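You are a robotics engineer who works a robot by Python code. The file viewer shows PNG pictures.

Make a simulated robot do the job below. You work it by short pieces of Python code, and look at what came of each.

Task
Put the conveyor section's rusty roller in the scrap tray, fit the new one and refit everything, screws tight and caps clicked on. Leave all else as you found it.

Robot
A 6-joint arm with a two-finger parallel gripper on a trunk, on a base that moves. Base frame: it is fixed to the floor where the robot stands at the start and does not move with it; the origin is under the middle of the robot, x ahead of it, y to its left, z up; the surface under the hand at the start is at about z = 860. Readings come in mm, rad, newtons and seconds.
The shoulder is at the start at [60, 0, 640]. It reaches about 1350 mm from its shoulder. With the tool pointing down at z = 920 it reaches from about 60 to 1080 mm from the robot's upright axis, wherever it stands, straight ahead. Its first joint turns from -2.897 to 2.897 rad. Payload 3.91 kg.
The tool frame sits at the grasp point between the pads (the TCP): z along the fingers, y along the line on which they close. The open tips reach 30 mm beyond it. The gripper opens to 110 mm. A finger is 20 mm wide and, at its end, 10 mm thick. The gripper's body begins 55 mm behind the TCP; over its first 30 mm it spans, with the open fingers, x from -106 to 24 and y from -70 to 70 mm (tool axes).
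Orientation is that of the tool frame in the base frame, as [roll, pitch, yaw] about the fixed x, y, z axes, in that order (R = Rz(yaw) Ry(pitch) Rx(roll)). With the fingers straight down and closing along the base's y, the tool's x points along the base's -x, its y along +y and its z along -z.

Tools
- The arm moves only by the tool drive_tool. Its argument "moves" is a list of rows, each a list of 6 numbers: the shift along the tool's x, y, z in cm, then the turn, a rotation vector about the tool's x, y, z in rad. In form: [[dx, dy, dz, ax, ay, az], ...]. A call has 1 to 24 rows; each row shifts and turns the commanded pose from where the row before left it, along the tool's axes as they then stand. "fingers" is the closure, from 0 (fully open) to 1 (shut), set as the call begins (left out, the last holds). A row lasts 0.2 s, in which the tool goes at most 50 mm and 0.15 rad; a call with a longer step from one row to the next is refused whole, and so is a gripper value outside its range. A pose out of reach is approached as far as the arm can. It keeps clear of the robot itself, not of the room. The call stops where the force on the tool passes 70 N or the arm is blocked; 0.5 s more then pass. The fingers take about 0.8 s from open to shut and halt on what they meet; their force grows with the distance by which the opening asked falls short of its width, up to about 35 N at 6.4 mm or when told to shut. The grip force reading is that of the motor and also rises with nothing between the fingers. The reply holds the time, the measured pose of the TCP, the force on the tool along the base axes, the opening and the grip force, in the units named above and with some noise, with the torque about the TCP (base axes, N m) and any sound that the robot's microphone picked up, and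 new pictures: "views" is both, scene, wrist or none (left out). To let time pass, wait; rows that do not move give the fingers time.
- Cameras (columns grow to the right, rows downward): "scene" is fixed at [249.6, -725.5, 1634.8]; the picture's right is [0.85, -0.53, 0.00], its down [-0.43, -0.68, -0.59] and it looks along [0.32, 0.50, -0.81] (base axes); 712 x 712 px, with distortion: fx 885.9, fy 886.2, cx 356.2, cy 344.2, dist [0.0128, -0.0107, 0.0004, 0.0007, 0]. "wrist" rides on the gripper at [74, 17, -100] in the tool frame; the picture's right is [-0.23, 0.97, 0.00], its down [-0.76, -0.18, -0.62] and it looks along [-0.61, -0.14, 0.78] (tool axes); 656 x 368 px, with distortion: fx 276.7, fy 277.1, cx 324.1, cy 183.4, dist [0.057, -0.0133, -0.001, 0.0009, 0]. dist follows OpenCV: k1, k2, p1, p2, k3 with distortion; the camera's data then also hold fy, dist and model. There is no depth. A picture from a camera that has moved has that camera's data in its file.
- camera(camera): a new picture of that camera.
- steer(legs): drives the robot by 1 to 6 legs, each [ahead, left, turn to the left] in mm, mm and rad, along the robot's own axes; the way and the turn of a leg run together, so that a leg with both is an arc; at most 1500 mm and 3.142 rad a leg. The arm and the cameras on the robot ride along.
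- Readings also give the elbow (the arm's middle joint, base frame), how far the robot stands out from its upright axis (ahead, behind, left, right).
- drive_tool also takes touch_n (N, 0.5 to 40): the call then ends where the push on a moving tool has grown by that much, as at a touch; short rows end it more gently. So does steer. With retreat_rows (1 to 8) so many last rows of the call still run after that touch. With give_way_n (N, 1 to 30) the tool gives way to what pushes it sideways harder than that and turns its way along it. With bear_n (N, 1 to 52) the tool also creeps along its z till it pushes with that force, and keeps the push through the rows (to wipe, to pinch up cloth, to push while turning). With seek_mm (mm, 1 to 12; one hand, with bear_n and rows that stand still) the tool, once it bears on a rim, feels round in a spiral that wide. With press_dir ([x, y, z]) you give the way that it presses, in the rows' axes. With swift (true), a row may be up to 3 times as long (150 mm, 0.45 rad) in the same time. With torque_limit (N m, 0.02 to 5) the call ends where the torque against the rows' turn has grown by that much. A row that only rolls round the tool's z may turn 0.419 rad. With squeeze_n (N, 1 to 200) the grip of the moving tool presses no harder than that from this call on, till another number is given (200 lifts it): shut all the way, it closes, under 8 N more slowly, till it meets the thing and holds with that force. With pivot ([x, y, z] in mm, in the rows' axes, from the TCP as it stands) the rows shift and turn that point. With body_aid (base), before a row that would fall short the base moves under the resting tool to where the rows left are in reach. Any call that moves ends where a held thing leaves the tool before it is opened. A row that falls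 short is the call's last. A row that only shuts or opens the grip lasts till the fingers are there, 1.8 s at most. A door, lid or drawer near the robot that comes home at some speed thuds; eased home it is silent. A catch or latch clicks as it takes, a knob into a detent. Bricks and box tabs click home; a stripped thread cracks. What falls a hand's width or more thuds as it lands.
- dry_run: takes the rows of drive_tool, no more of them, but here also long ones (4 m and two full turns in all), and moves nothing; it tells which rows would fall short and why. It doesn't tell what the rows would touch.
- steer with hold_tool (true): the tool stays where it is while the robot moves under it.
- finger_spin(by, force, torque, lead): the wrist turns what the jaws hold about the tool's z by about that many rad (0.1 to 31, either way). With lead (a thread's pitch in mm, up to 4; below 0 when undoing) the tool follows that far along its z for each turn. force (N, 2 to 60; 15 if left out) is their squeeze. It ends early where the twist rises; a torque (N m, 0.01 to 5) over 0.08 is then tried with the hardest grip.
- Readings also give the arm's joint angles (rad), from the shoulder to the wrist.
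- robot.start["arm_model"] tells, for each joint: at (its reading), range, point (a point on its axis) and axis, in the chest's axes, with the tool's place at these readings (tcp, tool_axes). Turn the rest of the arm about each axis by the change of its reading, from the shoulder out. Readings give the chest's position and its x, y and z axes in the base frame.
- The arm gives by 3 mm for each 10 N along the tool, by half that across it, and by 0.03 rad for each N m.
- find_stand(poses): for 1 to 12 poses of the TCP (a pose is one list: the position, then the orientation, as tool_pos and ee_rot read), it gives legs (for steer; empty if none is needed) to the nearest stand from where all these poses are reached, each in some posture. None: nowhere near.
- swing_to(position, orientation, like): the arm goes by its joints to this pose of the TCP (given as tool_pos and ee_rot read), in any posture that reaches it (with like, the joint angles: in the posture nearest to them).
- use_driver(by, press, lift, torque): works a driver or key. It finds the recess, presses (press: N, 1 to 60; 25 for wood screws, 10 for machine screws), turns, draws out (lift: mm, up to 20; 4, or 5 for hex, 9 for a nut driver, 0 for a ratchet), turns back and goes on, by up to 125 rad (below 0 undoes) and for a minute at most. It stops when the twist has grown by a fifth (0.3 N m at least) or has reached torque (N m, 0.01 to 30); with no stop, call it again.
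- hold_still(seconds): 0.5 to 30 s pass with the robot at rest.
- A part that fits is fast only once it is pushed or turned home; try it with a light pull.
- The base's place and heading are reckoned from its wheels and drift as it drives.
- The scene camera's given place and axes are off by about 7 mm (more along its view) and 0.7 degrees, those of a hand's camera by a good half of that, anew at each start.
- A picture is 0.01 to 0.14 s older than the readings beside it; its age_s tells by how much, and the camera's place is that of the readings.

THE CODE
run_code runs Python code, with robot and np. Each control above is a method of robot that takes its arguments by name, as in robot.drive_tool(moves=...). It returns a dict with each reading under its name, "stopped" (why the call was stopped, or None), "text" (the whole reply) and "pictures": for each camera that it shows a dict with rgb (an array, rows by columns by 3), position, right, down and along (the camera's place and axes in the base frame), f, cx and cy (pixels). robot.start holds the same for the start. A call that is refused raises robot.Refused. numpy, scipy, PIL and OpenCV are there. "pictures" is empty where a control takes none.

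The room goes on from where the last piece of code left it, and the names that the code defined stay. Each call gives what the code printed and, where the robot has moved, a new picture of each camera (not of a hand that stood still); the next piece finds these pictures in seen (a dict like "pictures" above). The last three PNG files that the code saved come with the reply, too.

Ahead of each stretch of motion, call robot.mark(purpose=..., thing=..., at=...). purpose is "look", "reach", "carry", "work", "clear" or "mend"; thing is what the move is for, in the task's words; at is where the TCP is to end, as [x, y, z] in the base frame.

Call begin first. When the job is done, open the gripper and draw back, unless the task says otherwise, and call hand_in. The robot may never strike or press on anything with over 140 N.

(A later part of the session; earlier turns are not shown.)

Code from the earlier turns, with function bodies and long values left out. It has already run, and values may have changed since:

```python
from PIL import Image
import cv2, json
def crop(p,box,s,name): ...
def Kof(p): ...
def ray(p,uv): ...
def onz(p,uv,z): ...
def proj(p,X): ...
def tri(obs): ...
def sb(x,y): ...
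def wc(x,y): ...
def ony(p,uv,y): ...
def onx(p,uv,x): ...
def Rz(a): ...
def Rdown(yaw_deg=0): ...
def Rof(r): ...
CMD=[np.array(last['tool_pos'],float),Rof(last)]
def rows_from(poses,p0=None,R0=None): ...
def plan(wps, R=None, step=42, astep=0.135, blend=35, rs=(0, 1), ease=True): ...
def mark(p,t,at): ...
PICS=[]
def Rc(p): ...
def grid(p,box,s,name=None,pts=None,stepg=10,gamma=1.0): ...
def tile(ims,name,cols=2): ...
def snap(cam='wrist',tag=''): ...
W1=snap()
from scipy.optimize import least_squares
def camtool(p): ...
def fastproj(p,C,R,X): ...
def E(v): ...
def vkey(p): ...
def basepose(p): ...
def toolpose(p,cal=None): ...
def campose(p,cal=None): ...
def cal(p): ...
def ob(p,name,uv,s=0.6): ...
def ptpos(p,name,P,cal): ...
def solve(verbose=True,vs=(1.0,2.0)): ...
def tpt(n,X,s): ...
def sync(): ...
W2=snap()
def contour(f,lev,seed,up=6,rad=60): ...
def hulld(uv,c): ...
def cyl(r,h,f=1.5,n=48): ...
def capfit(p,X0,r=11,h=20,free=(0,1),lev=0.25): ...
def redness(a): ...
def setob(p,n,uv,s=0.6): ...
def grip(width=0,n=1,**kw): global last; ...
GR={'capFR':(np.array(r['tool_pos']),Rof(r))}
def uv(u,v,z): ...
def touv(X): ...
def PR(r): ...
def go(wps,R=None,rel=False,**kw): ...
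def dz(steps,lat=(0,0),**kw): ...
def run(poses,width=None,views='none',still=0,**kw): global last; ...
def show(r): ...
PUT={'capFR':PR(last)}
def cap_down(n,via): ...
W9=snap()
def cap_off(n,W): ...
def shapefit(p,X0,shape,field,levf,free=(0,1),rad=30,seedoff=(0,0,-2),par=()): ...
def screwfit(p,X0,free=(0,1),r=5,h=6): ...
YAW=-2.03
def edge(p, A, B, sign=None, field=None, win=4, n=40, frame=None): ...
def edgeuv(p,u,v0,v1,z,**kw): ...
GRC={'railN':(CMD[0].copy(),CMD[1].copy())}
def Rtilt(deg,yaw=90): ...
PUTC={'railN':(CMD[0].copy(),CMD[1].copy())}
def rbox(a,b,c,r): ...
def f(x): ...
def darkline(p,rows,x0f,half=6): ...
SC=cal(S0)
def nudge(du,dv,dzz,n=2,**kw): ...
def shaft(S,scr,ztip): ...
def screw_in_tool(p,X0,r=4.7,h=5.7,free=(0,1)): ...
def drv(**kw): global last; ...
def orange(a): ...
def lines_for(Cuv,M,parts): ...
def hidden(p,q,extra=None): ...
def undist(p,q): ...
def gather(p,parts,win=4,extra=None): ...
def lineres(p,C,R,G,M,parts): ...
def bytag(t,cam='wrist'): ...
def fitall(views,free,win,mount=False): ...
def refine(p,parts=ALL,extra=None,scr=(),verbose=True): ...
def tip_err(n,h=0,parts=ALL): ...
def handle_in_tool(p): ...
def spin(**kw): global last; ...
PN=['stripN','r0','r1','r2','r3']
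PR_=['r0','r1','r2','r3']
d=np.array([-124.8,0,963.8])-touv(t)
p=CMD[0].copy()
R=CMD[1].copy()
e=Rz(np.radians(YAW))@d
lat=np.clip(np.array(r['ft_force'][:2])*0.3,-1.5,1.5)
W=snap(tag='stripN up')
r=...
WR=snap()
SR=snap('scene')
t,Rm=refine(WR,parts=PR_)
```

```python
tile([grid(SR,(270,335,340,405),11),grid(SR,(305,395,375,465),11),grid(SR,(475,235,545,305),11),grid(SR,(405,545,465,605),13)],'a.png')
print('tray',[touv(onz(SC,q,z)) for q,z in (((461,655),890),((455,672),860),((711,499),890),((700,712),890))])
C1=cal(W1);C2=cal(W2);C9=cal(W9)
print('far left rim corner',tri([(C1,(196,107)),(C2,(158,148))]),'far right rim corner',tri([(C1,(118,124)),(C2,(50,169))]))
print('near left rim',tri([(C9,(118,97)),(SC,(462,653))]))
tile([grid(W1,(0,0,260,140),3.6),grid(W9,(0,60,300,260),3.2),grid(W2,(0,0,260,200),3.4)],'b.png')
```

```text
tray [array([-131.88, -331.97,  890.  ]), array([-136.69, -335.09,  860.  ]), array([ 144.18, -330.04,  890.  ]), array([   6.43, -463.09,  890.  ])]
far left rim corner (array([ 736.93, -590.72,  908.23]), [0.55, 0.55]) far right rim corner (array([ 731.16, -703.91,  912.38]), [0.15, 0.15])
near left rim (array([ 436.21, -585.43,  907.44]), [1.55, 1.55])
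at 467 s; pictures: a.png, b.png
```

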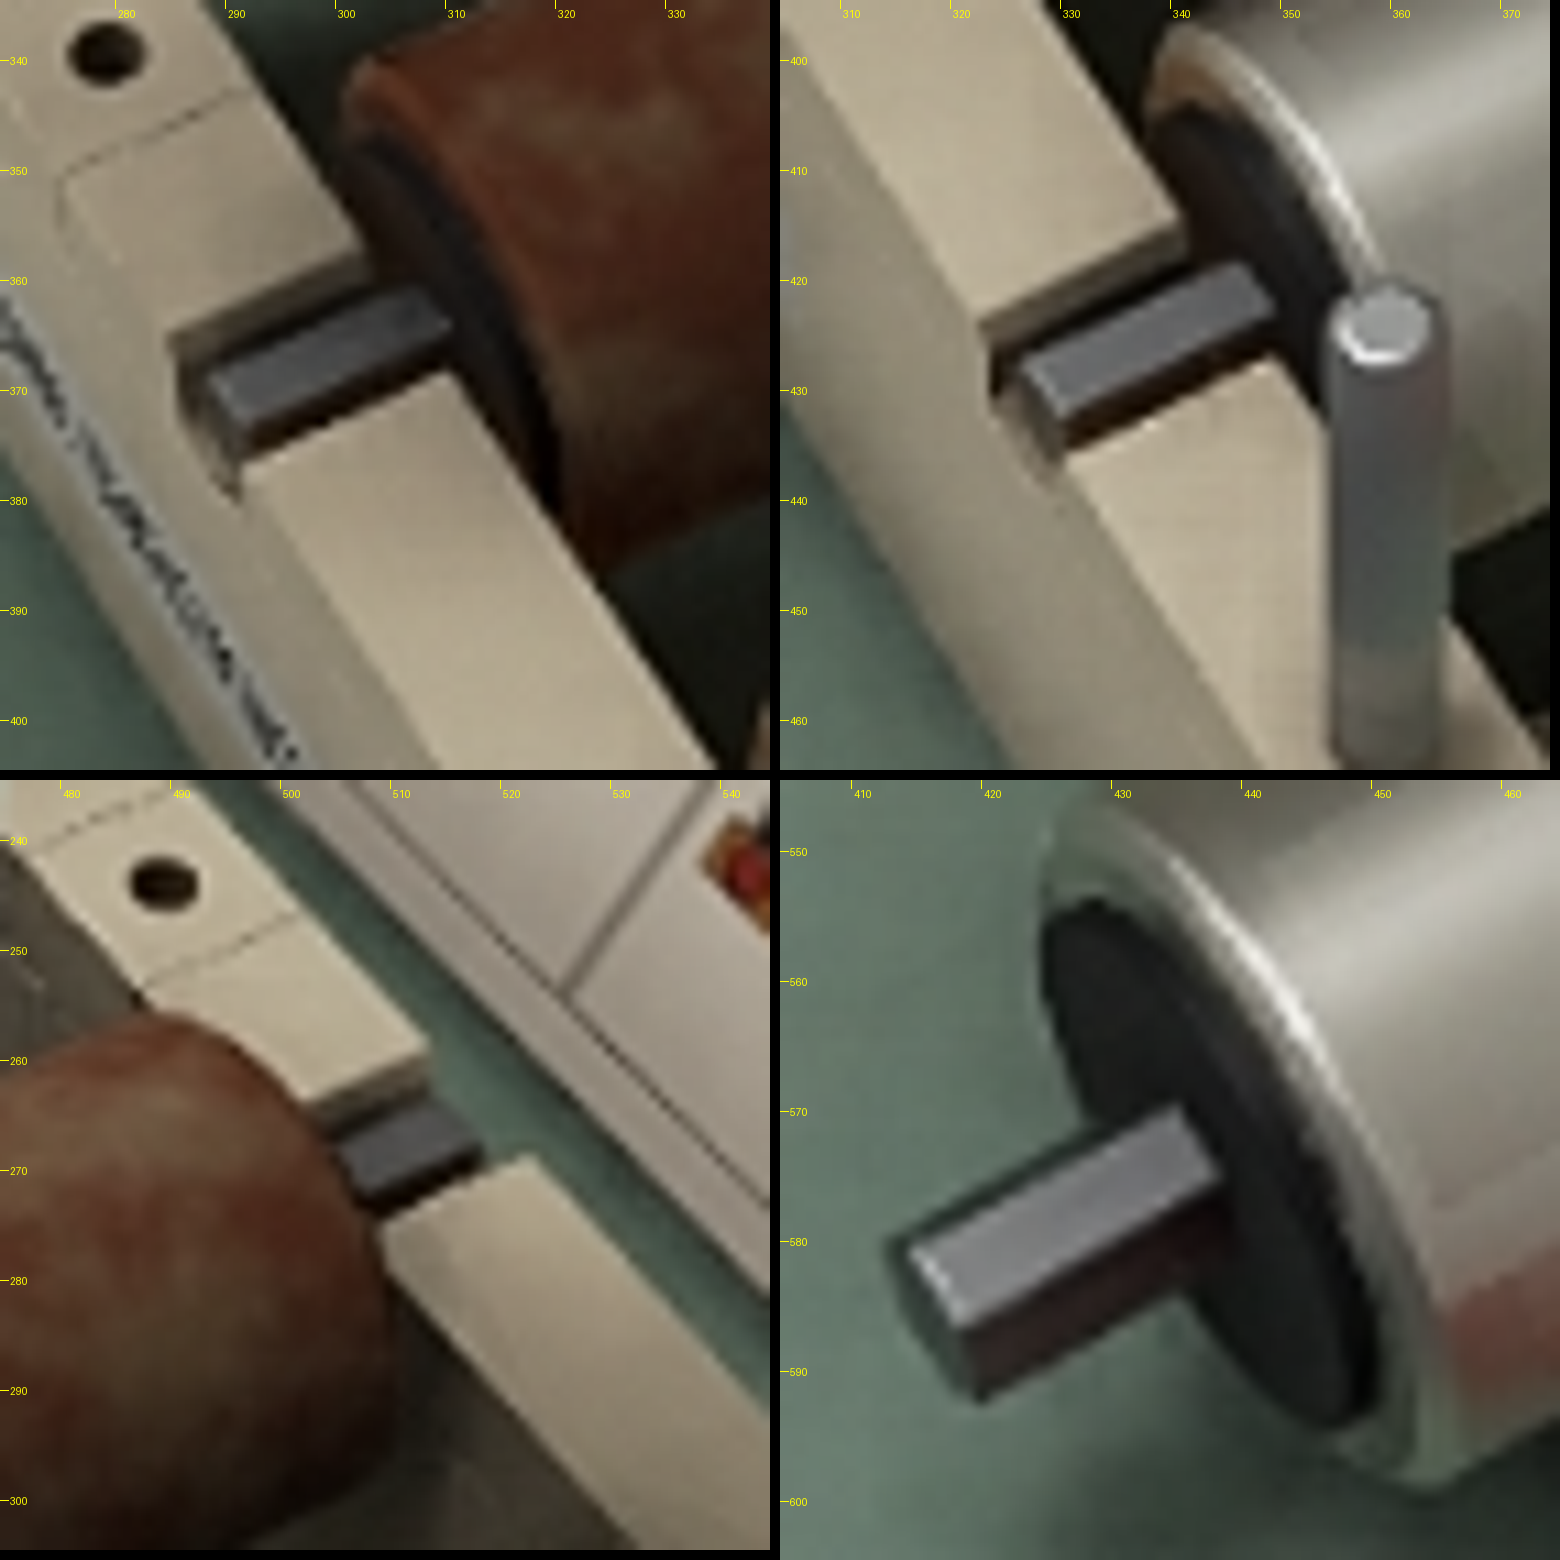

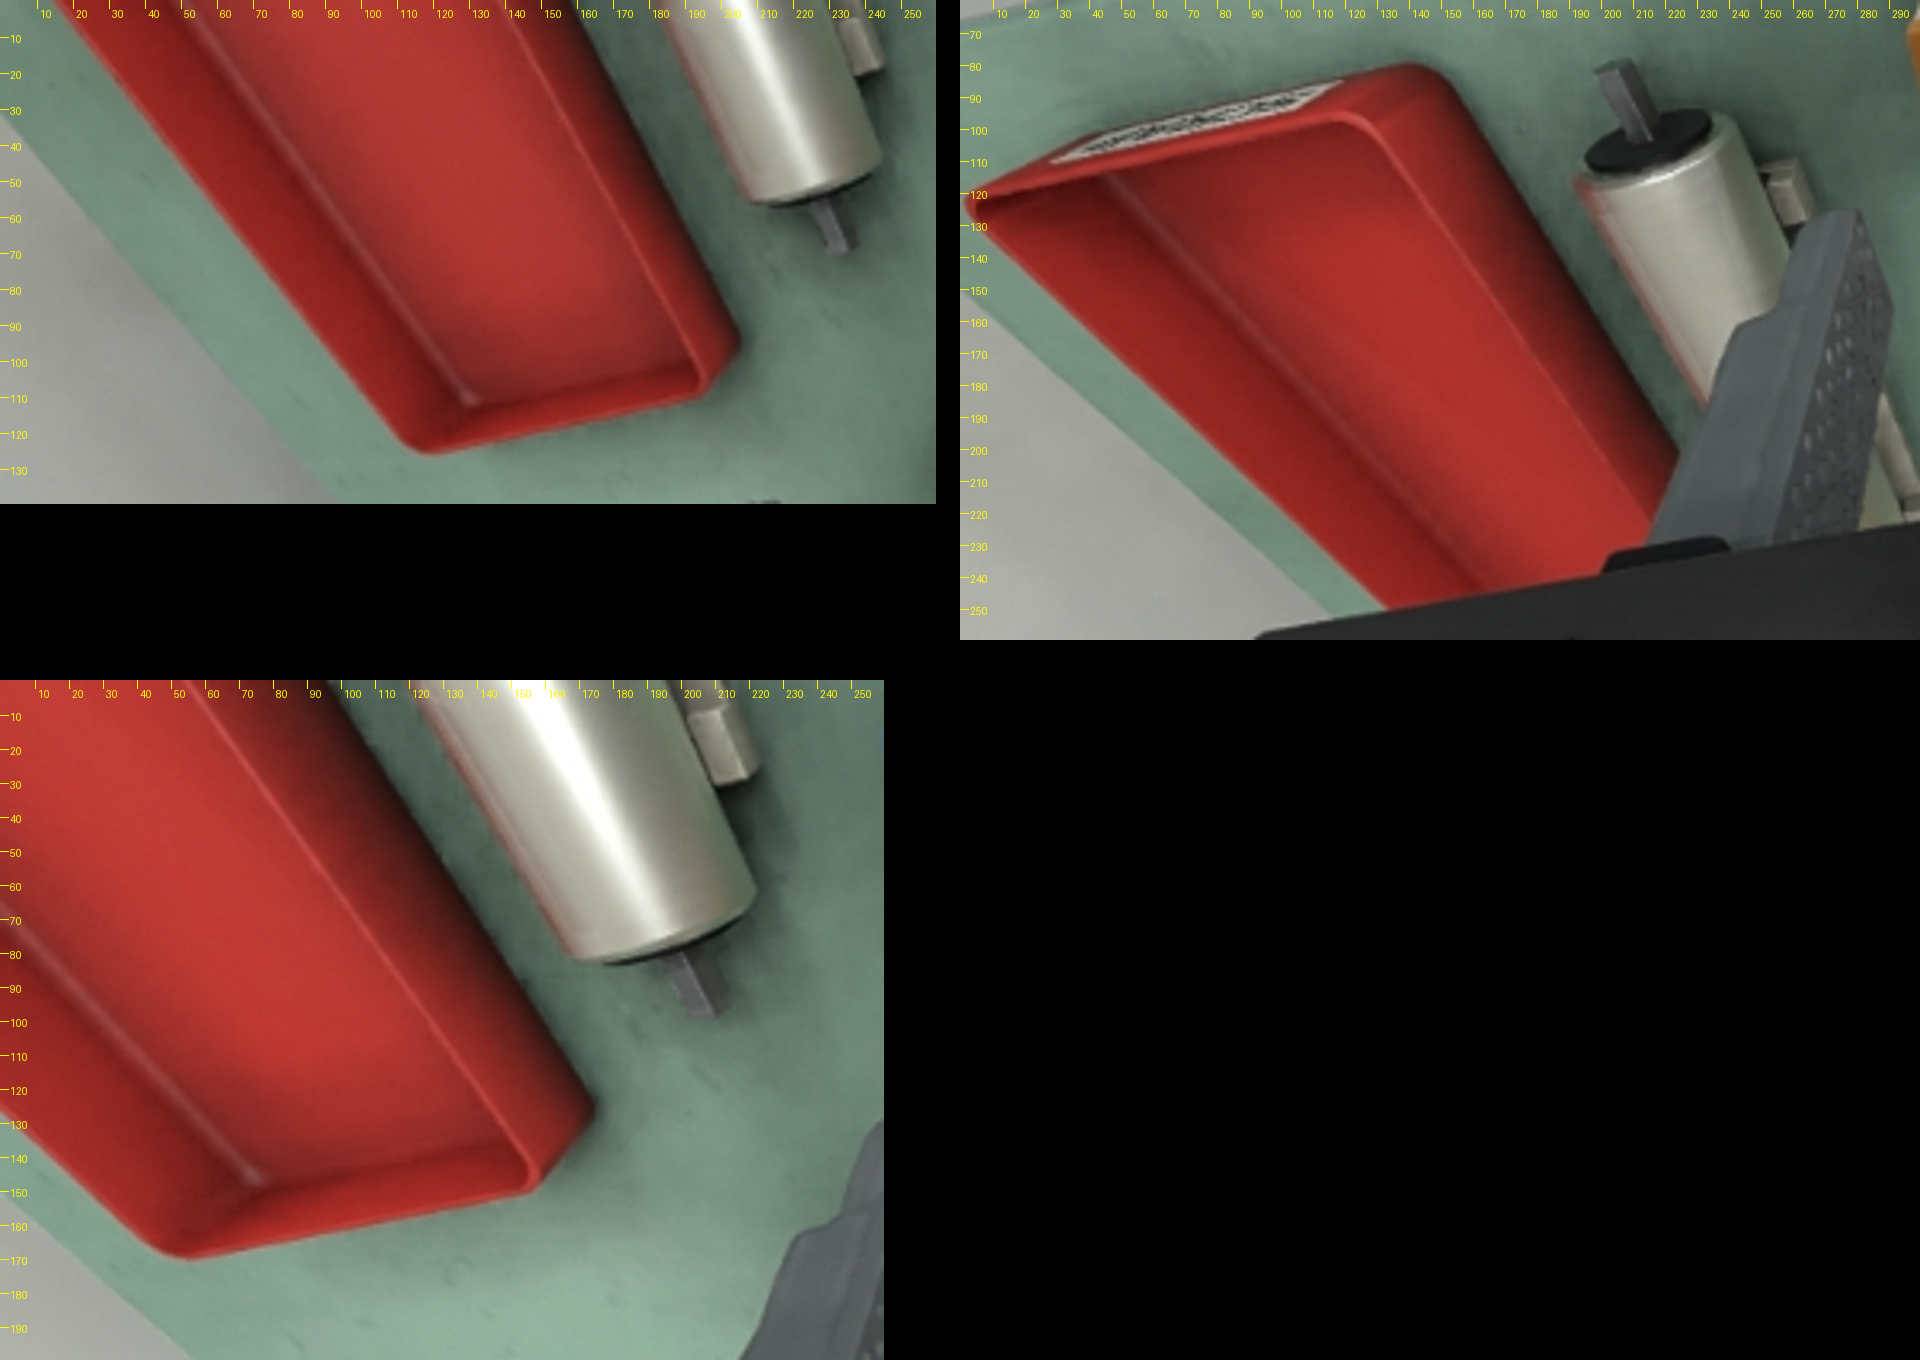

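```python
# label and extent of the tray
zt=909
print('rim L',[touv(onz(C1,q,zt)) for q in ((140,10),(193,103))],'rim R',[touv(onz(C1,q,zt)) for q in ((20,8),(108,117))],'far',touv(onz(C1,(160,117),zt)),'near',touv(onz(C9,(70,108),zt)),[touv(onz(C9,q,zt)) for q in((140,115),(210,215),(20,142),(120,238))])
gv,gz=np.meshgrid(np.linspace(-330,-460,780),np.linspace(912,858,324));X=np.array([uv(-139,a,b) for a,b in zip(gv.ravel(),gz.ravel())])
ims=[]
for p in (W9,PICS[18],PICS[20]):
    q=fastproj(p,*campose(p),X).reshape(324,780,2).astype(np.float32);ims.append(Image.fromarray(cv2.remap(p['rgb'],q[...,0],q[...,1],cv2.INTER_CUBIC)))
tile(ims,'a.png',cols=1)
d=np.array([0,-37.5,943])-touv(t);p=CMD[0].copy();R=CMD[1].copy();e=Rz(np.radians(YAW))@d
r=run([(p+[e[0],e[1],e[2]*k],R) for k in np.linspace(1/12,1,12)],touch_n=6)
assert not r['stopped']
r=grip(0);GR['rusty']=PR(r);W=snap(tag='rusty gripped');t,Rm=refine(W,parts=PR_);print(touv(t))
assert 46<r['gripper_width']<52
mark('carry','rusty roller',uv(13,-391,907))
lat=np.clip(np.array(r['ft_force'][:2])*0.3,-1.5,1.5)
r=dz([2,3,4,5,5,5],lat=lat,touch_n=25)
W=snap(tag='rusty up');S=snap('scene',tag='rusty up')
```

```text
rim L [array([  51.5 , -332.01,  909.  ]), array([ 157.86, -330.14,  909.  ])] rim R [array([  24.62, -454.68,  909.  ]), array([ 152.05, -451.4 ,  909.  ])] far [ 166.54 -383.92  909.  ] near [-137.84 -378.94  909.  ] [array([-120.06, -325.42,  909.  ]), array([   8.55, -324.63,  909.  ]), array([-118.61, -448.32,  909.  ]), array([  20.38, -450.17,  909.  ])]
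t 470.4 pos [ 583.4 -294.5  943. ] uv [  0.54 -38.64] err [ 0.6  -0.94  1.54] rot [-1.5  2.1 -0.2] F [0.2, 0.6, -0.4] T [-0.02, 0.01, 0.03] w 59.8 g 0.0
t 471.6 pos [ 583.6 -292.   942.6] uv [  0.65 -36.14] err [0.8  1.56 1.14] rot [-1.6  0.1  0.8] F [0.9, 1.0, 1.2] T [0.02, 0.11, 0.1] w 49.4 g 35.5
   > mean force: [-0.04, 0.55, 0.05]
  refine [-0.04 -1.13  1.11 -4.12 -1.84 -2.43] {'r00': (27, -0.3), 'r01': (19, 0.1), 'r10': (18, 0.1), 'r11': (10, 0.1), 'r20': (15, -0.2), 'r21': (20, -0.1), 'r30': (26, 0.0)}
[  0.65 -37.27 943.71]
t 473.3 pos [ 582.7 -293.3  966.1] uv [ -0.21 -37.47] err [-0.37 -0.04  0.64] rot [ 0.5 -2.   0.8] F [0.6, -0.8, -6.9] T [0.0, 0.01, -0.02] w 49.4 g 34.7
at 473 s; pictures: scene, wrist, a.png
```

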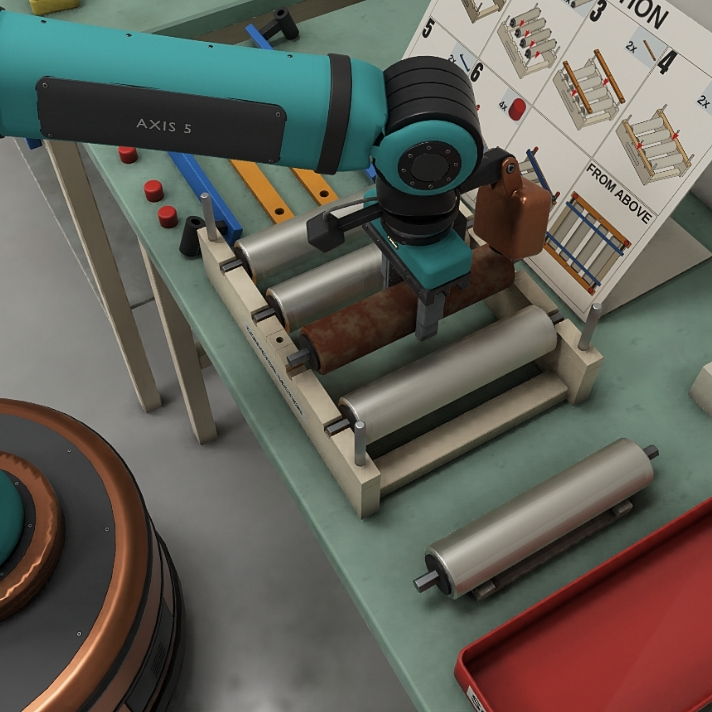

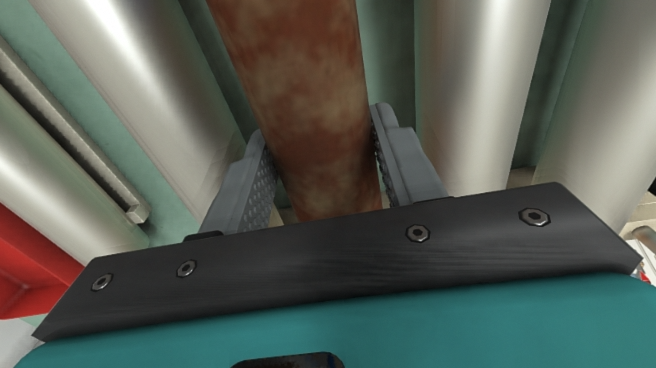

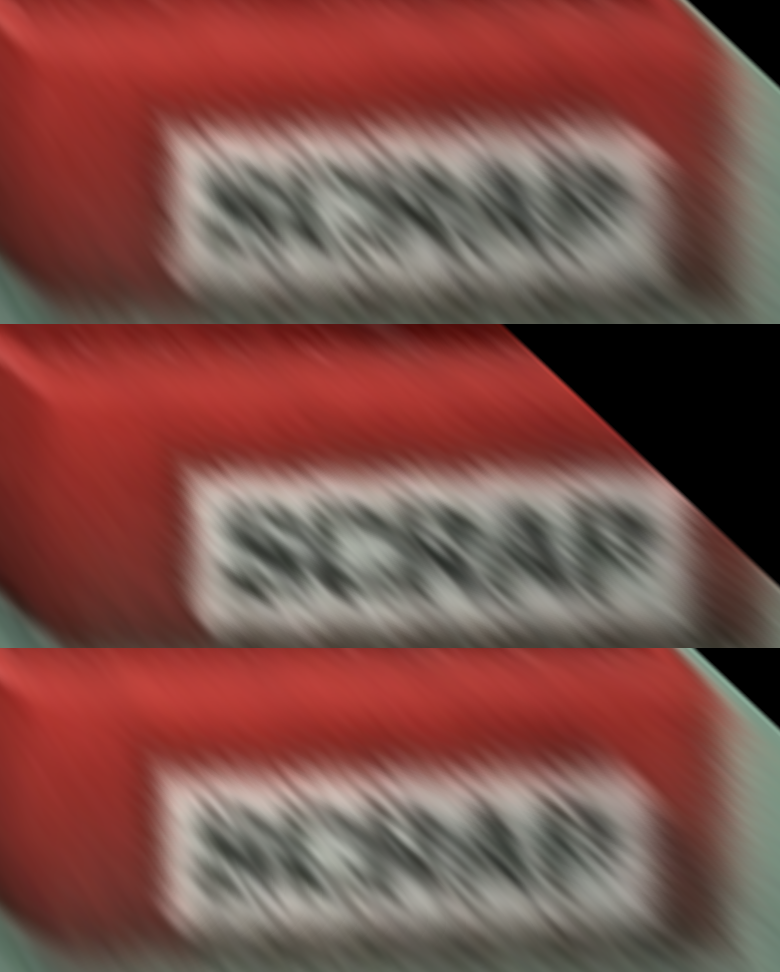

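```python
r=go([uv(0,-40,1052),uv(14,-390,1052),uv(14,-390,965)],Rdown(YAW),blend=45,step=42)
W=snap(tag='over tray');S=snap('scene')
C=cal(W);grid(W,(0,0,656,260),2.2,'a.png',stepg=20,pts=proj(C,[uv(u,v,909) for u in (-138,-50,50,166.5) for v in (-328,-452)]))
```

```text
t 476.4 pos [ 584.3 -648.1  965.3] uv [  13.96 -391.99] err [-0.11 -1.99  0.3 ] rot [-0.6 -1.  -0.2] F [0.2, 0.2, -7.3] T [0.03, 0.03, -0.01] w 49.4 g 35.1
at 476 s; pictures: scene, wrist, a.png
```

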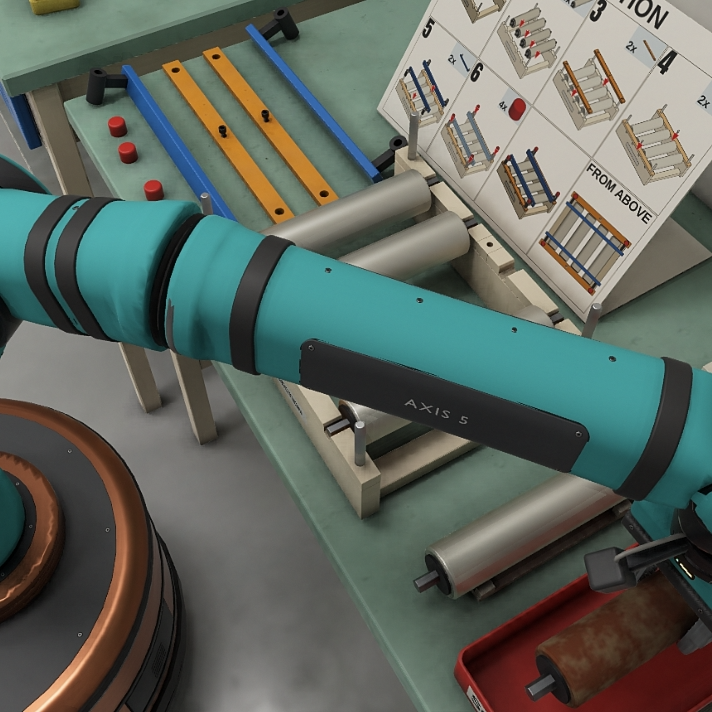

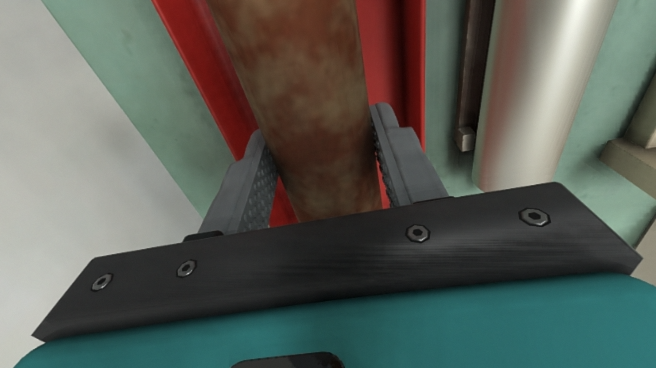

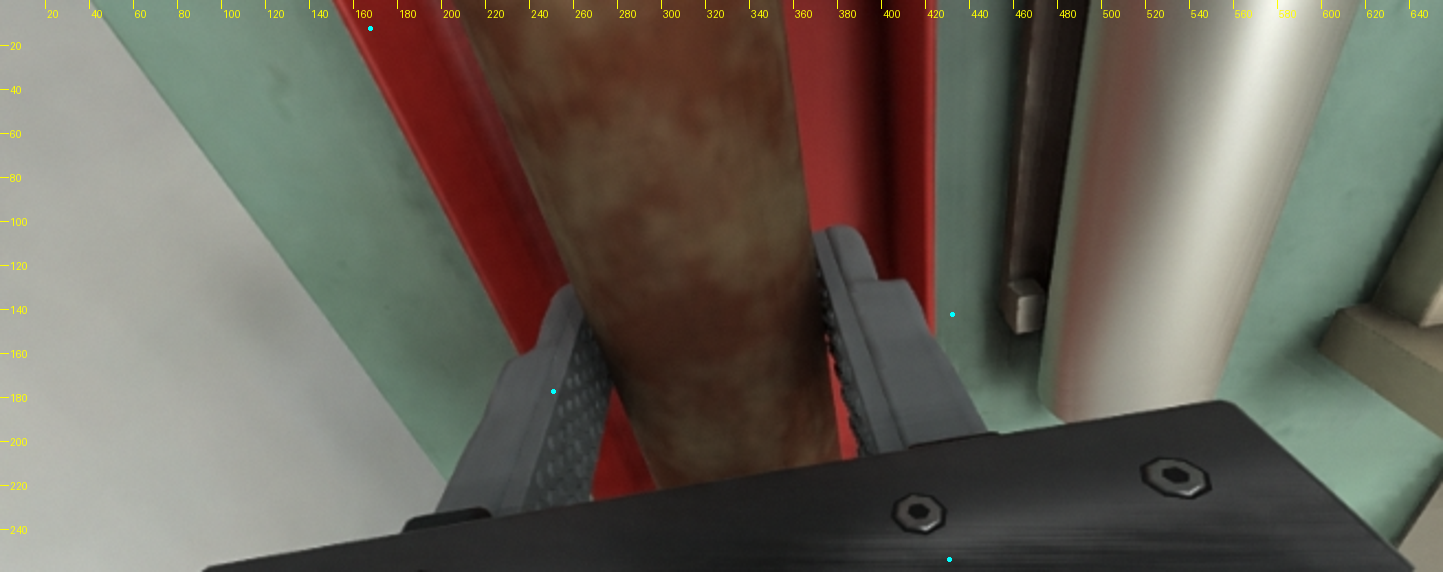

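```python
r=dz([-5]*10+[-3,-2]+[-1]*10,lat=(0,-2),touch_n=6)
assert r['stopped'] and r['tool_pos'][2]<912
PUT['rusty']=PR(r)
mark('clear','rusty roller',CMD[0]+[0,0,70])
grip(62,n=2);W=snap(tag='rusty put')
# the new roller, from the scene picture and two earlier wrist pictures
def rollfit(views,x0):
    def L(x,C):
        a=np.array([x[0],x[1],x[2]]);d=np.array([np.cos(x[3]),np.sin(x[3]),0]);o=C-a;o-=d*(o@d);D=np.linalg.norm(o);o/=D;s=np.cross(d,o);b=np.arccos(25/D)
        return [(a+25*(o*np.cos(b)+sg*s*np.sin(b))-d*95,a+25*(o*np.cos(b)+sg*s*np.sin(b))+d*95) for sg in(1,-1)]
    x=np.array(x0,float)
    for win in(6,3,2):
        G=[]
        for p in views:
            C,R=campose(p)
            for k,(A,B) in enumerate(L(x,C)):
                e=edge(p,A,B,win=win,n=60)
                if len(e): e=e[~hidden(p,e)]
                if len(e)>4: G.append((p,k,np.c_[undist(p,e),np.ones(len(e))]))
        def f(y,det=False):
            xx=np.r_[x[0],y];rs=[]
            for p,k,e in G:
                C,R=campose(p);A,B=L(xx,C)[k];n=np.cross((A-C)@R,(B-C)@R);rs.append((e@n)/np.hypot(n[0],n[1])*p['f'])
            if det: return [(len(a),round(float(np.median(a)),1)) for a in rs]
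            return np.r_[np.concatenate(rs),(y[1]-x0[2])*0.3]
        s=least_squares(f,x[1:],loss='cauchy',f_scale=.5,x_scale=[1,1,.01]);x[1:]=s.x
    print(x,np.degrees(x[3]),f(s.x,True));return x
a=onz(SC,(415.5,585.7),890);b=onz(SC,(655,451.5),890);print(a,b,np.linalg.norm(a-b))
m=(a+b)/2;NEW=rollfit([SR,bytag('over tray'),WR],[m[0],m[1],890,np.arctan2(b[1]-a[1],b[0]-a[0])])
a=onz(SC,(415.5,585.7),NEW[2]);b=onz(SC,(655,451.5),NEW[2]);print(a,b,(a+b)/2,touv((a+b)/2),np.linalg.norm(a-b))
```

```text
t 481.1 pos [ 584.9 -646.8  905.4] uv [  14.51 -390.67] err [0.49 1.31 0.  ] rot [-0.6 -1.  -0.2] F [0.6, -0.3, -6.7] T [-0.01, -0.03, -0.01] w 49.4 g 34.3
   > stopped in row 21: the force on the tool changed by as much as was asked; the commanded pose now lies on the row's line, as far along as the tool got
t 481.9 pos [ 584.1 -647.8  905.8] uv [  13.75 -391.7 ] err [-0.31  0.31  0.4 ] rot [-0.6 -1.  -0.2] F [0.7, 0.1, -0.1] T [-0.01, 0.0, -0.01] w 62.0 g 0.0
   > mean force: [-0.16, 0.06, -1.64]
[ 442.24 -514.84  890.  ] [ 707.98 -527.31  890.  ] 266.0271373210498
[ 575.11 -521.41  891.48   -0.04] -2.3691847953365333 [(60, -0.7), (60, -0.4), (34, 0.3), (32, 0.9), (34, 0.1), (55, 0.1)]
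[ 441.86 -515.26  891.48] [ 707.06 -527.7   891.48] [ 574.46 -521.48  891.48] [  -0.36 -265.8   891.48] 265.4954076080144
at 482 s; pictures: scene, wrist
```

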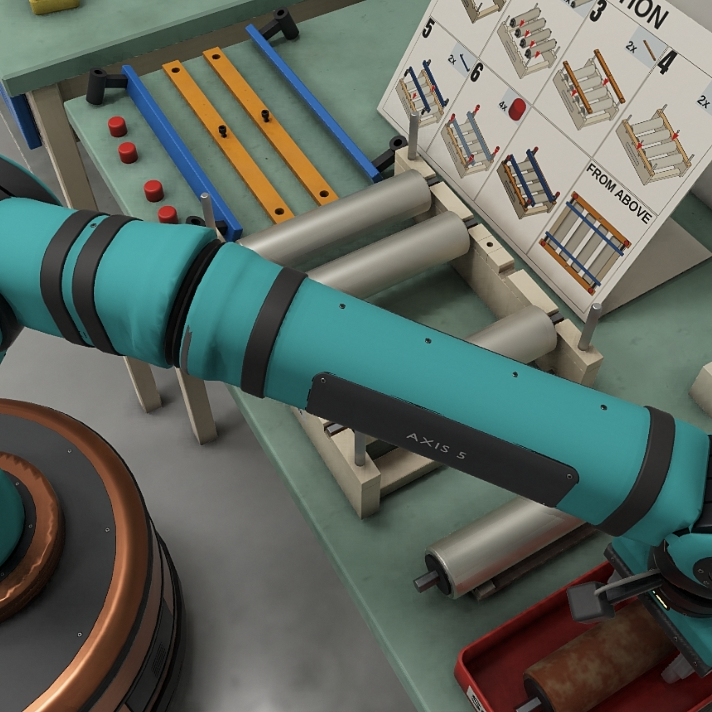

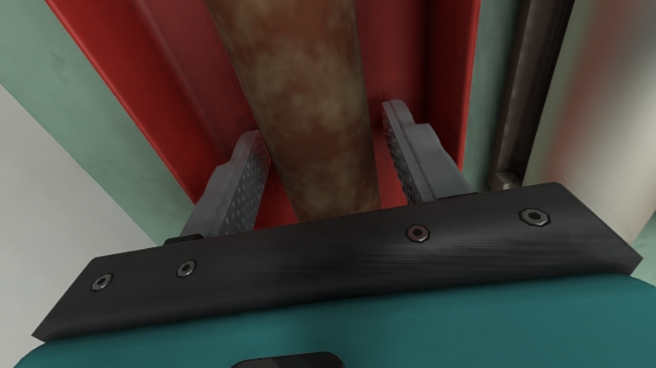

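```python
mark('reach','new roller',[574.5,-521.4,910])
r=go([CMD[0]+[0,0,85],[574.5,-521.4,995],[574.5,-521.4,960]],Rdown(-2.45),blend=35,step=36,width=64)
W=snap(tag='over new');S=snap('scene')
NEW=rollfit([SR,W],[574.5,-521.4,891.3,np.radians(-2.45)])
N2=rollfit([W],[574.5,-521.4,891.3,np.radians(-2.45)])
```

```text
t 484.0 pos [ 574.8 -523.3  959.3] uv [   0.05 -267.6 ] err [ 0.3 -1.9 -0.7] rot [-0.5  1.  -1.8] F [-0.3, 0.4, 0.5] T [0.0, 0.01, 0.01] w 64.2 g 0.0
[ 574.5  -520.68  890.45   -0.04] -2.0850369857373607 [(60, -0.1), (60, -0.0), (45, -0.1), (43, 0.4)]
[ 574.5  -518.32  895.97   -0.03] -1.4909425092907354 [(43, 0.0), (41, 0.0)]
at 484 s; pictures: scene, wrist
```

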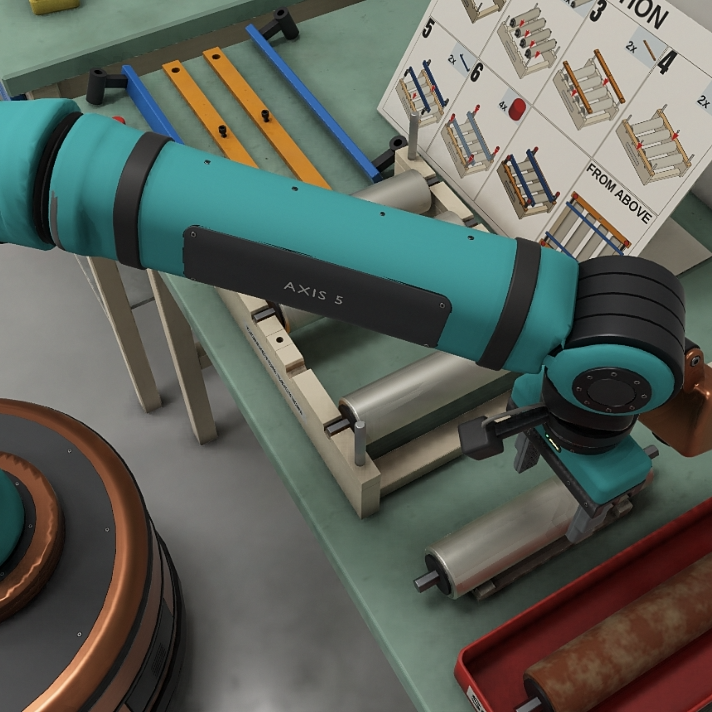

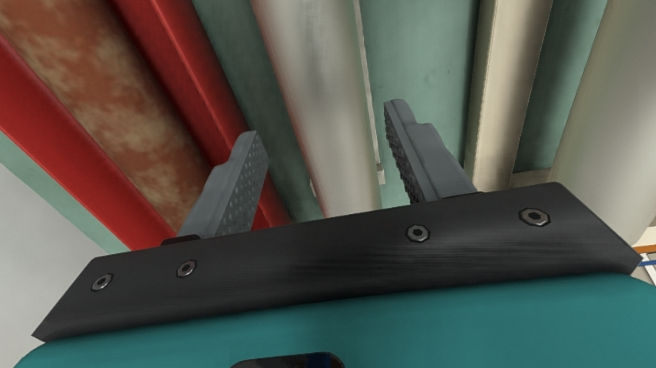

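```python
a=onz(SC,(415.5,585.7),NEW[2]);b=onz(SC,(655,451.5),NEW[2]);m=(a+b)/2;print(m)
r=go([[m[0],-520.8,935],[m[0],-520.8,909]],Rdown(-2.1),rel=True,step=8,blend=10,touch_n=6)
assert not r['stopped']
r=grip(0);GR['new']=PR(r);WN=snap(tag='new gripped');SN=snap('scene',tag='new gripped')
assert 46<r['gripper_width']<52
mark('carry','new roller',uv(0,-37.5,943))
dz([3,7,14])
r=go([CMD[0]+[0,0,120],uv(0,-37.5,1052),uv(0,-37.5,966)],Rdown(YAW),blend=40,step=40)
WN2=snap(tag='new over slots');SN2=snap('scene',tag='new over slots')
t,Rm=refine(WN2,parts=['r0','r2','r3'],extra=[(205,0),(360,0),(385,220),(295,225)]);print(touv(t))
tile([grid(bytag('rusty up','scene'),(270,320,340,390),11),grid(SN2,(270,320,340,390),11)],'a.png')
```

```text
[ 574.91 -521.2   890.45]
t 486.7 pos [ 575.  -519.2  909.6] uv [   0.1 -263.5] err [ 0.39 -0.3  -0.1 ] rot [-1.2  0.  -1.8] F [0.9, -0.4, -0.3] T [0.01, -0.01, 0.03] w 64.2 g 0.0
t 487.6 pos [ 574.6 -520.2  909.1] uv [  -0.26 -264.51] err [-0.01 -1.3  -0.6 ] rot [-1.2  0.  -1.8] F [1.3, -4.9, 1.2] T [-0.02, -0.01, -0.02] w 49.0 g 35.4
   > mean force: [0.21, -3.28, 0.43]
t 488.8 pos [ 575.4 -519.8  933.6] uv [   0.52 -264.08] err [ 0.79 -0.9  -0.1 ] rot [ 0.1  2.  -1.8] F [-0.3, 0.3, -6.1] T [-0.02, 0.01, 0.01] w 49.0 g 35.2
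t 491.8 pos [ 582.3 -294.4  966.9] uv [ -0.57 -38.58] err [-0.61 -1.06  0.9 ] rot [ 0.6 -1.  -1.2] F [0.7, -0.5, -6.0] T [0.0, 0.01, 0.03] w 49.0 g 35.3
  refine [-0.01 -0.32  0.84 -1.79 -0.63  0.06] {'r00': (33, -0.0), 'r01': (19, -0.0), 'r20': (14, 0.1), 'r21': (26, 0.0), 'r30': (31, -0.1), 'r31': (8, 0.1)}
[ -0.57 -38.91 967.74]
at 492 s; pictures: scene, wrist, a.png
```

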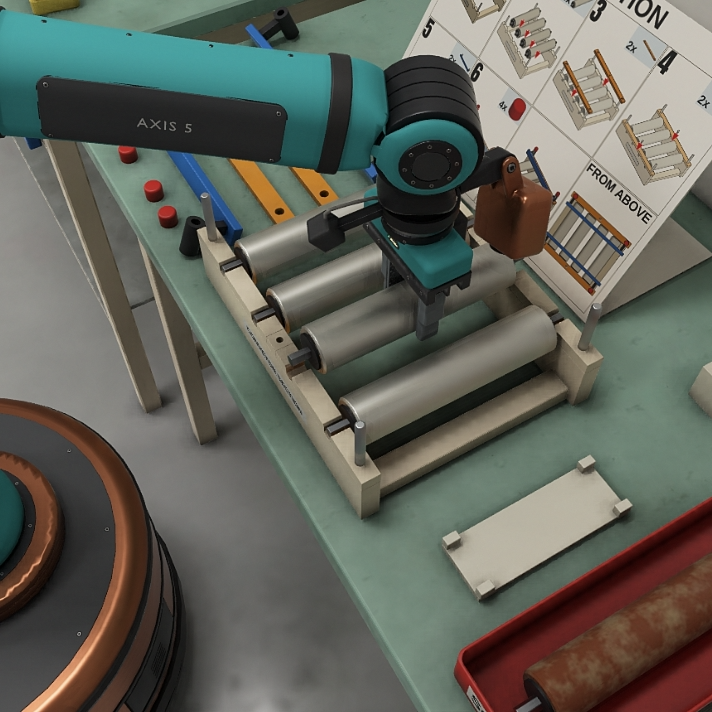

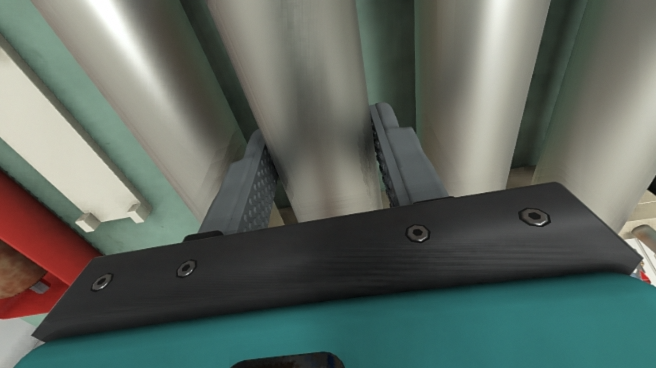

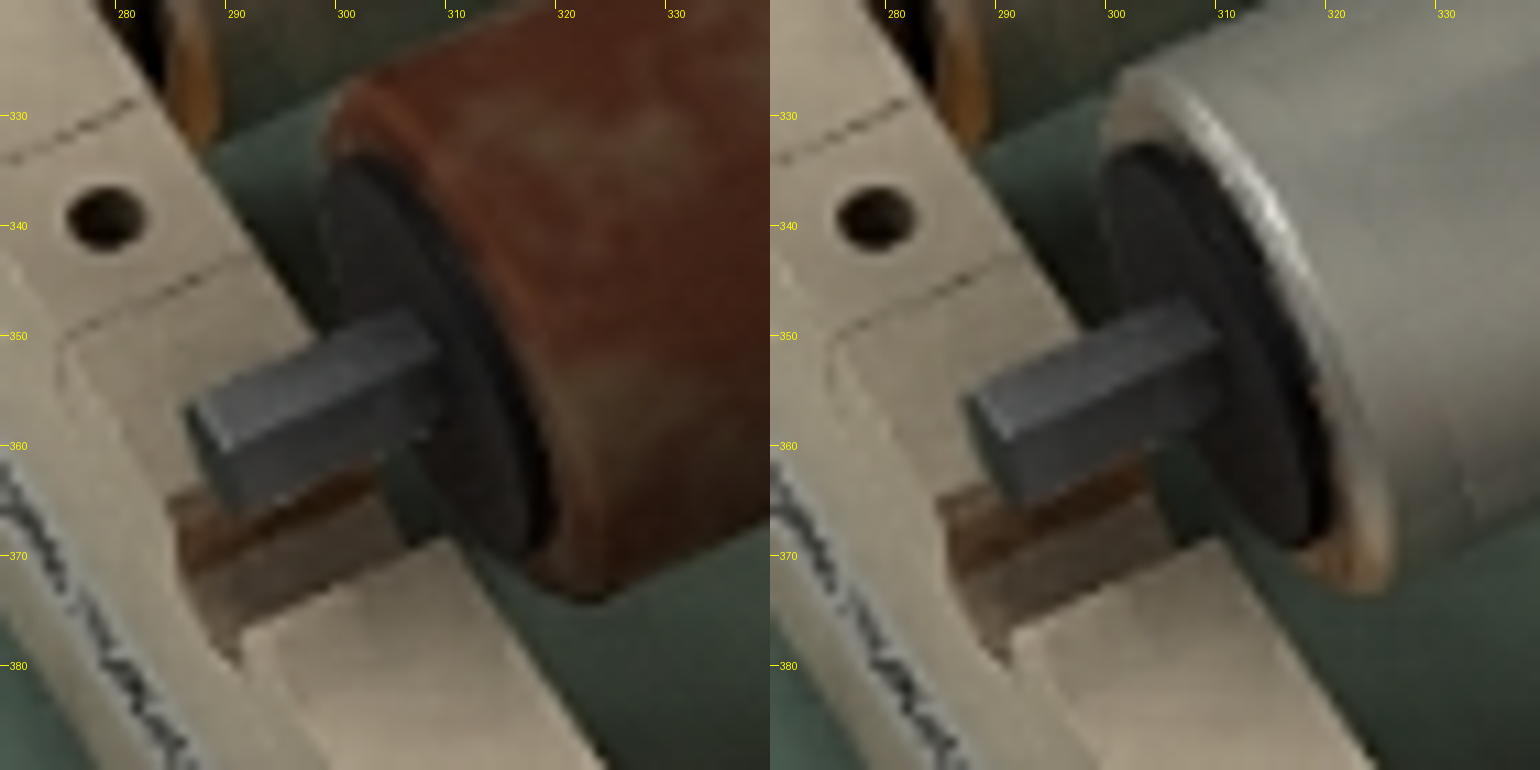

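```python
r=dz([-3,-3,-3,-2.5,-2,-2,-2,-2,-2]+[-1]*8,lat=(0,1.1),touch_n=7)
W=snap();S=snap('scene')
t,Rm=refine(W,parts=['r0','r2','r3'],extra=[(205,0),(360,0),(385,220),(295,225)]);print(touv(t))
tile([grid(SR,(270,335,340,405),11),grid(S,(270,335,340,405),11)],'a.png')
```

```text
t 495.7 pos [ 582.7 -292.8  942.6] uv [ -0.22 -36.97] err [-0.21 -0.56  0.  ] rot [ 0.5 -3.  -1.2] F [-0.6, 1.1, -1.4] T [0.06, 0.24, -0.33] w 49.0 g 34.9
   > stopped in row 17: the force on the tool changed by as much as was asked; the commanded pose now lies on the row's line, as far along as the tool got
  refine [-0.02 -0.46  0.5  -1.69 -1.07 -0.68] {'r00': (27, 0.1), 'r01': (19, -0.1), 'r20': (15, 0.0), 'r21': (20, 0.1), 'r30': (26, -0.1)}
[ -0.22 -37.43 943.1 ]
at 496 s; pictures: scene, wrist, a.png
```

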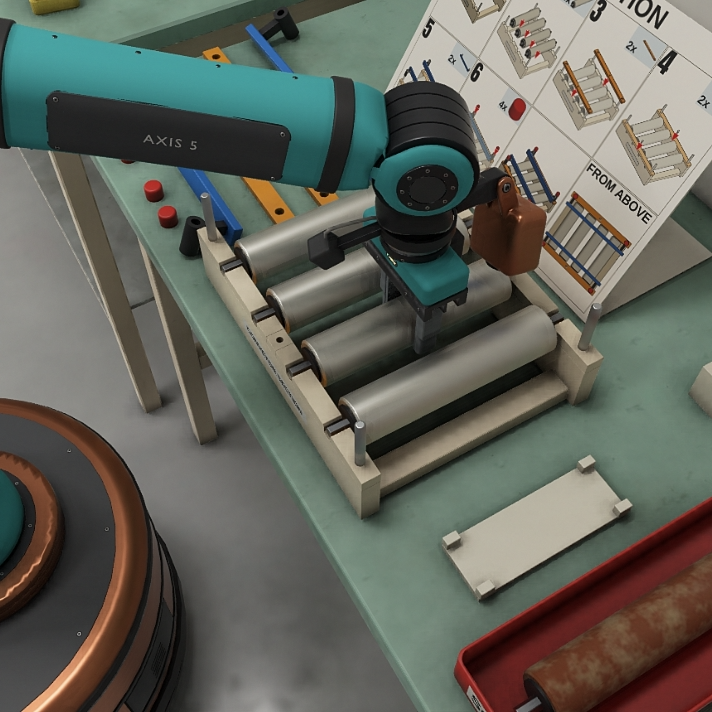

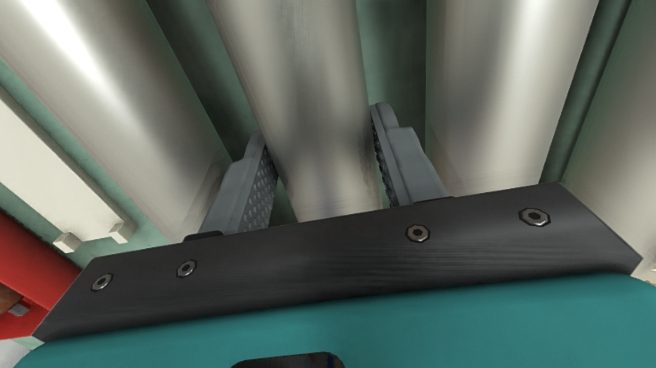

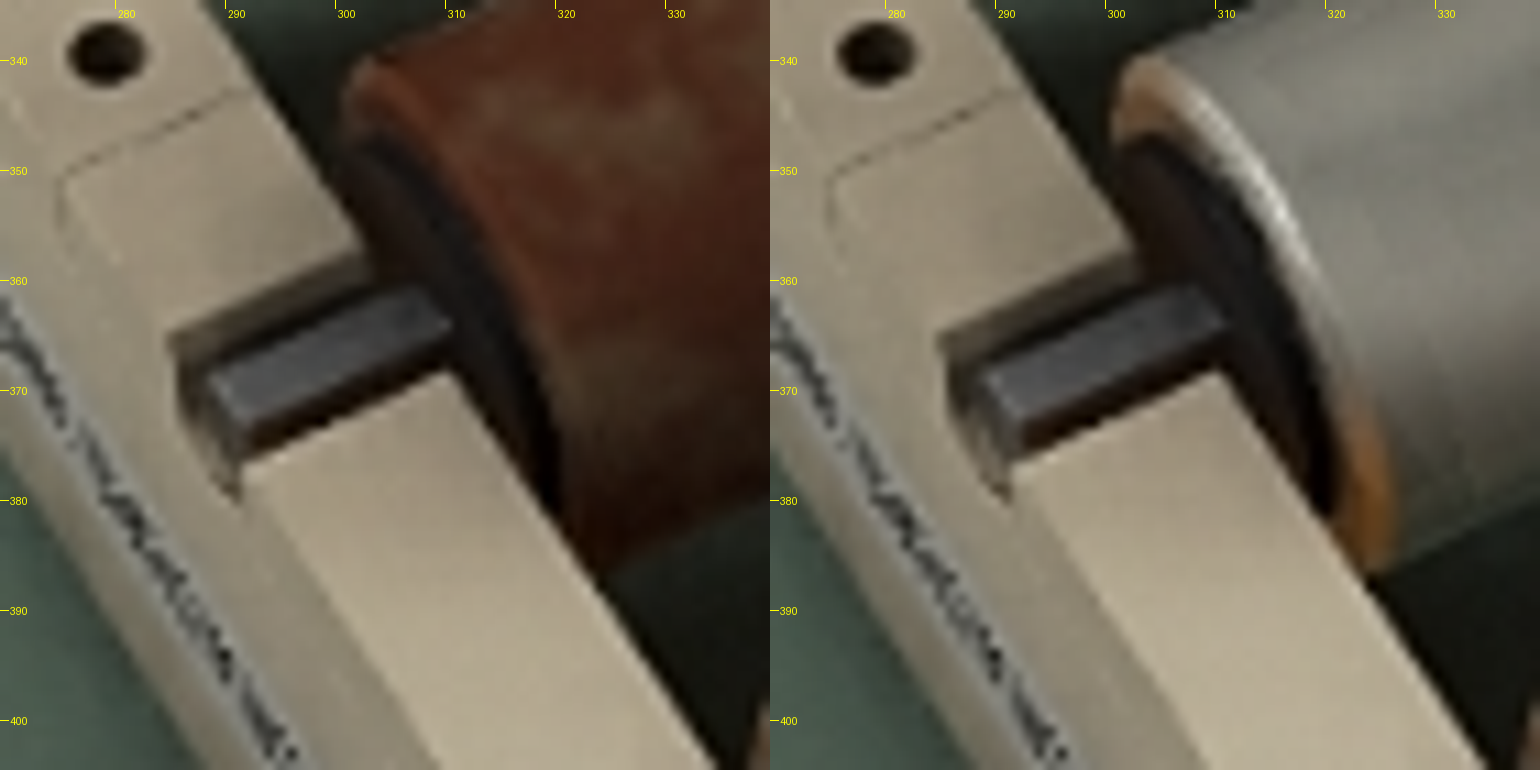

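```python
mark('clear','new roller',CMD[0]+[0,0,60])
grip(59,n=2)
g=PUT['stripF'][0]
mark('reach','far orange strip',g+[0,0,1])
r=go([CMD[0]+[0,0,120],uv(30,230,1075),[g[0],g[1],1000],[g[0],g[1],915]],Rdown(YAW+90),blend=55,step=42,rs=(0.16,0.8),astep=0.145)
W=snap(tag='over stripF');S=snap('scene')
tile([grid(SR,(475,235,545,305),10),grid(S,(475,235,545,305),10),grid(SR,(270,335,340,405),10),grid(S,(270,335,340,405),10)],'a.png')
```

```text
t 496.4 pos [ 582.9 -291.5  943.3] uv [ -0.07 -35.66] err [-0.01  0.74  0.7 ] rot [ 0.5 -3.  -0.2] F [0.0, 0.3, -0.8] T [0.0, 0.03, 0.0] w 59.4 g 0.2
   > mean force: [-0.12, -0.12, -1.19]
t 501.5 pos [635.8 108.8 912.7] uv [ 38.62 366.26] err [-2.1  0.3 -2.3] rot [-2.1 -1.5  0.2] F [0.6, -0.9, 0.2] T [0.01, 0.02, -0.02] w 59.4 g 0.0
at 502 s; pictures: scene, wrist, a.png
```

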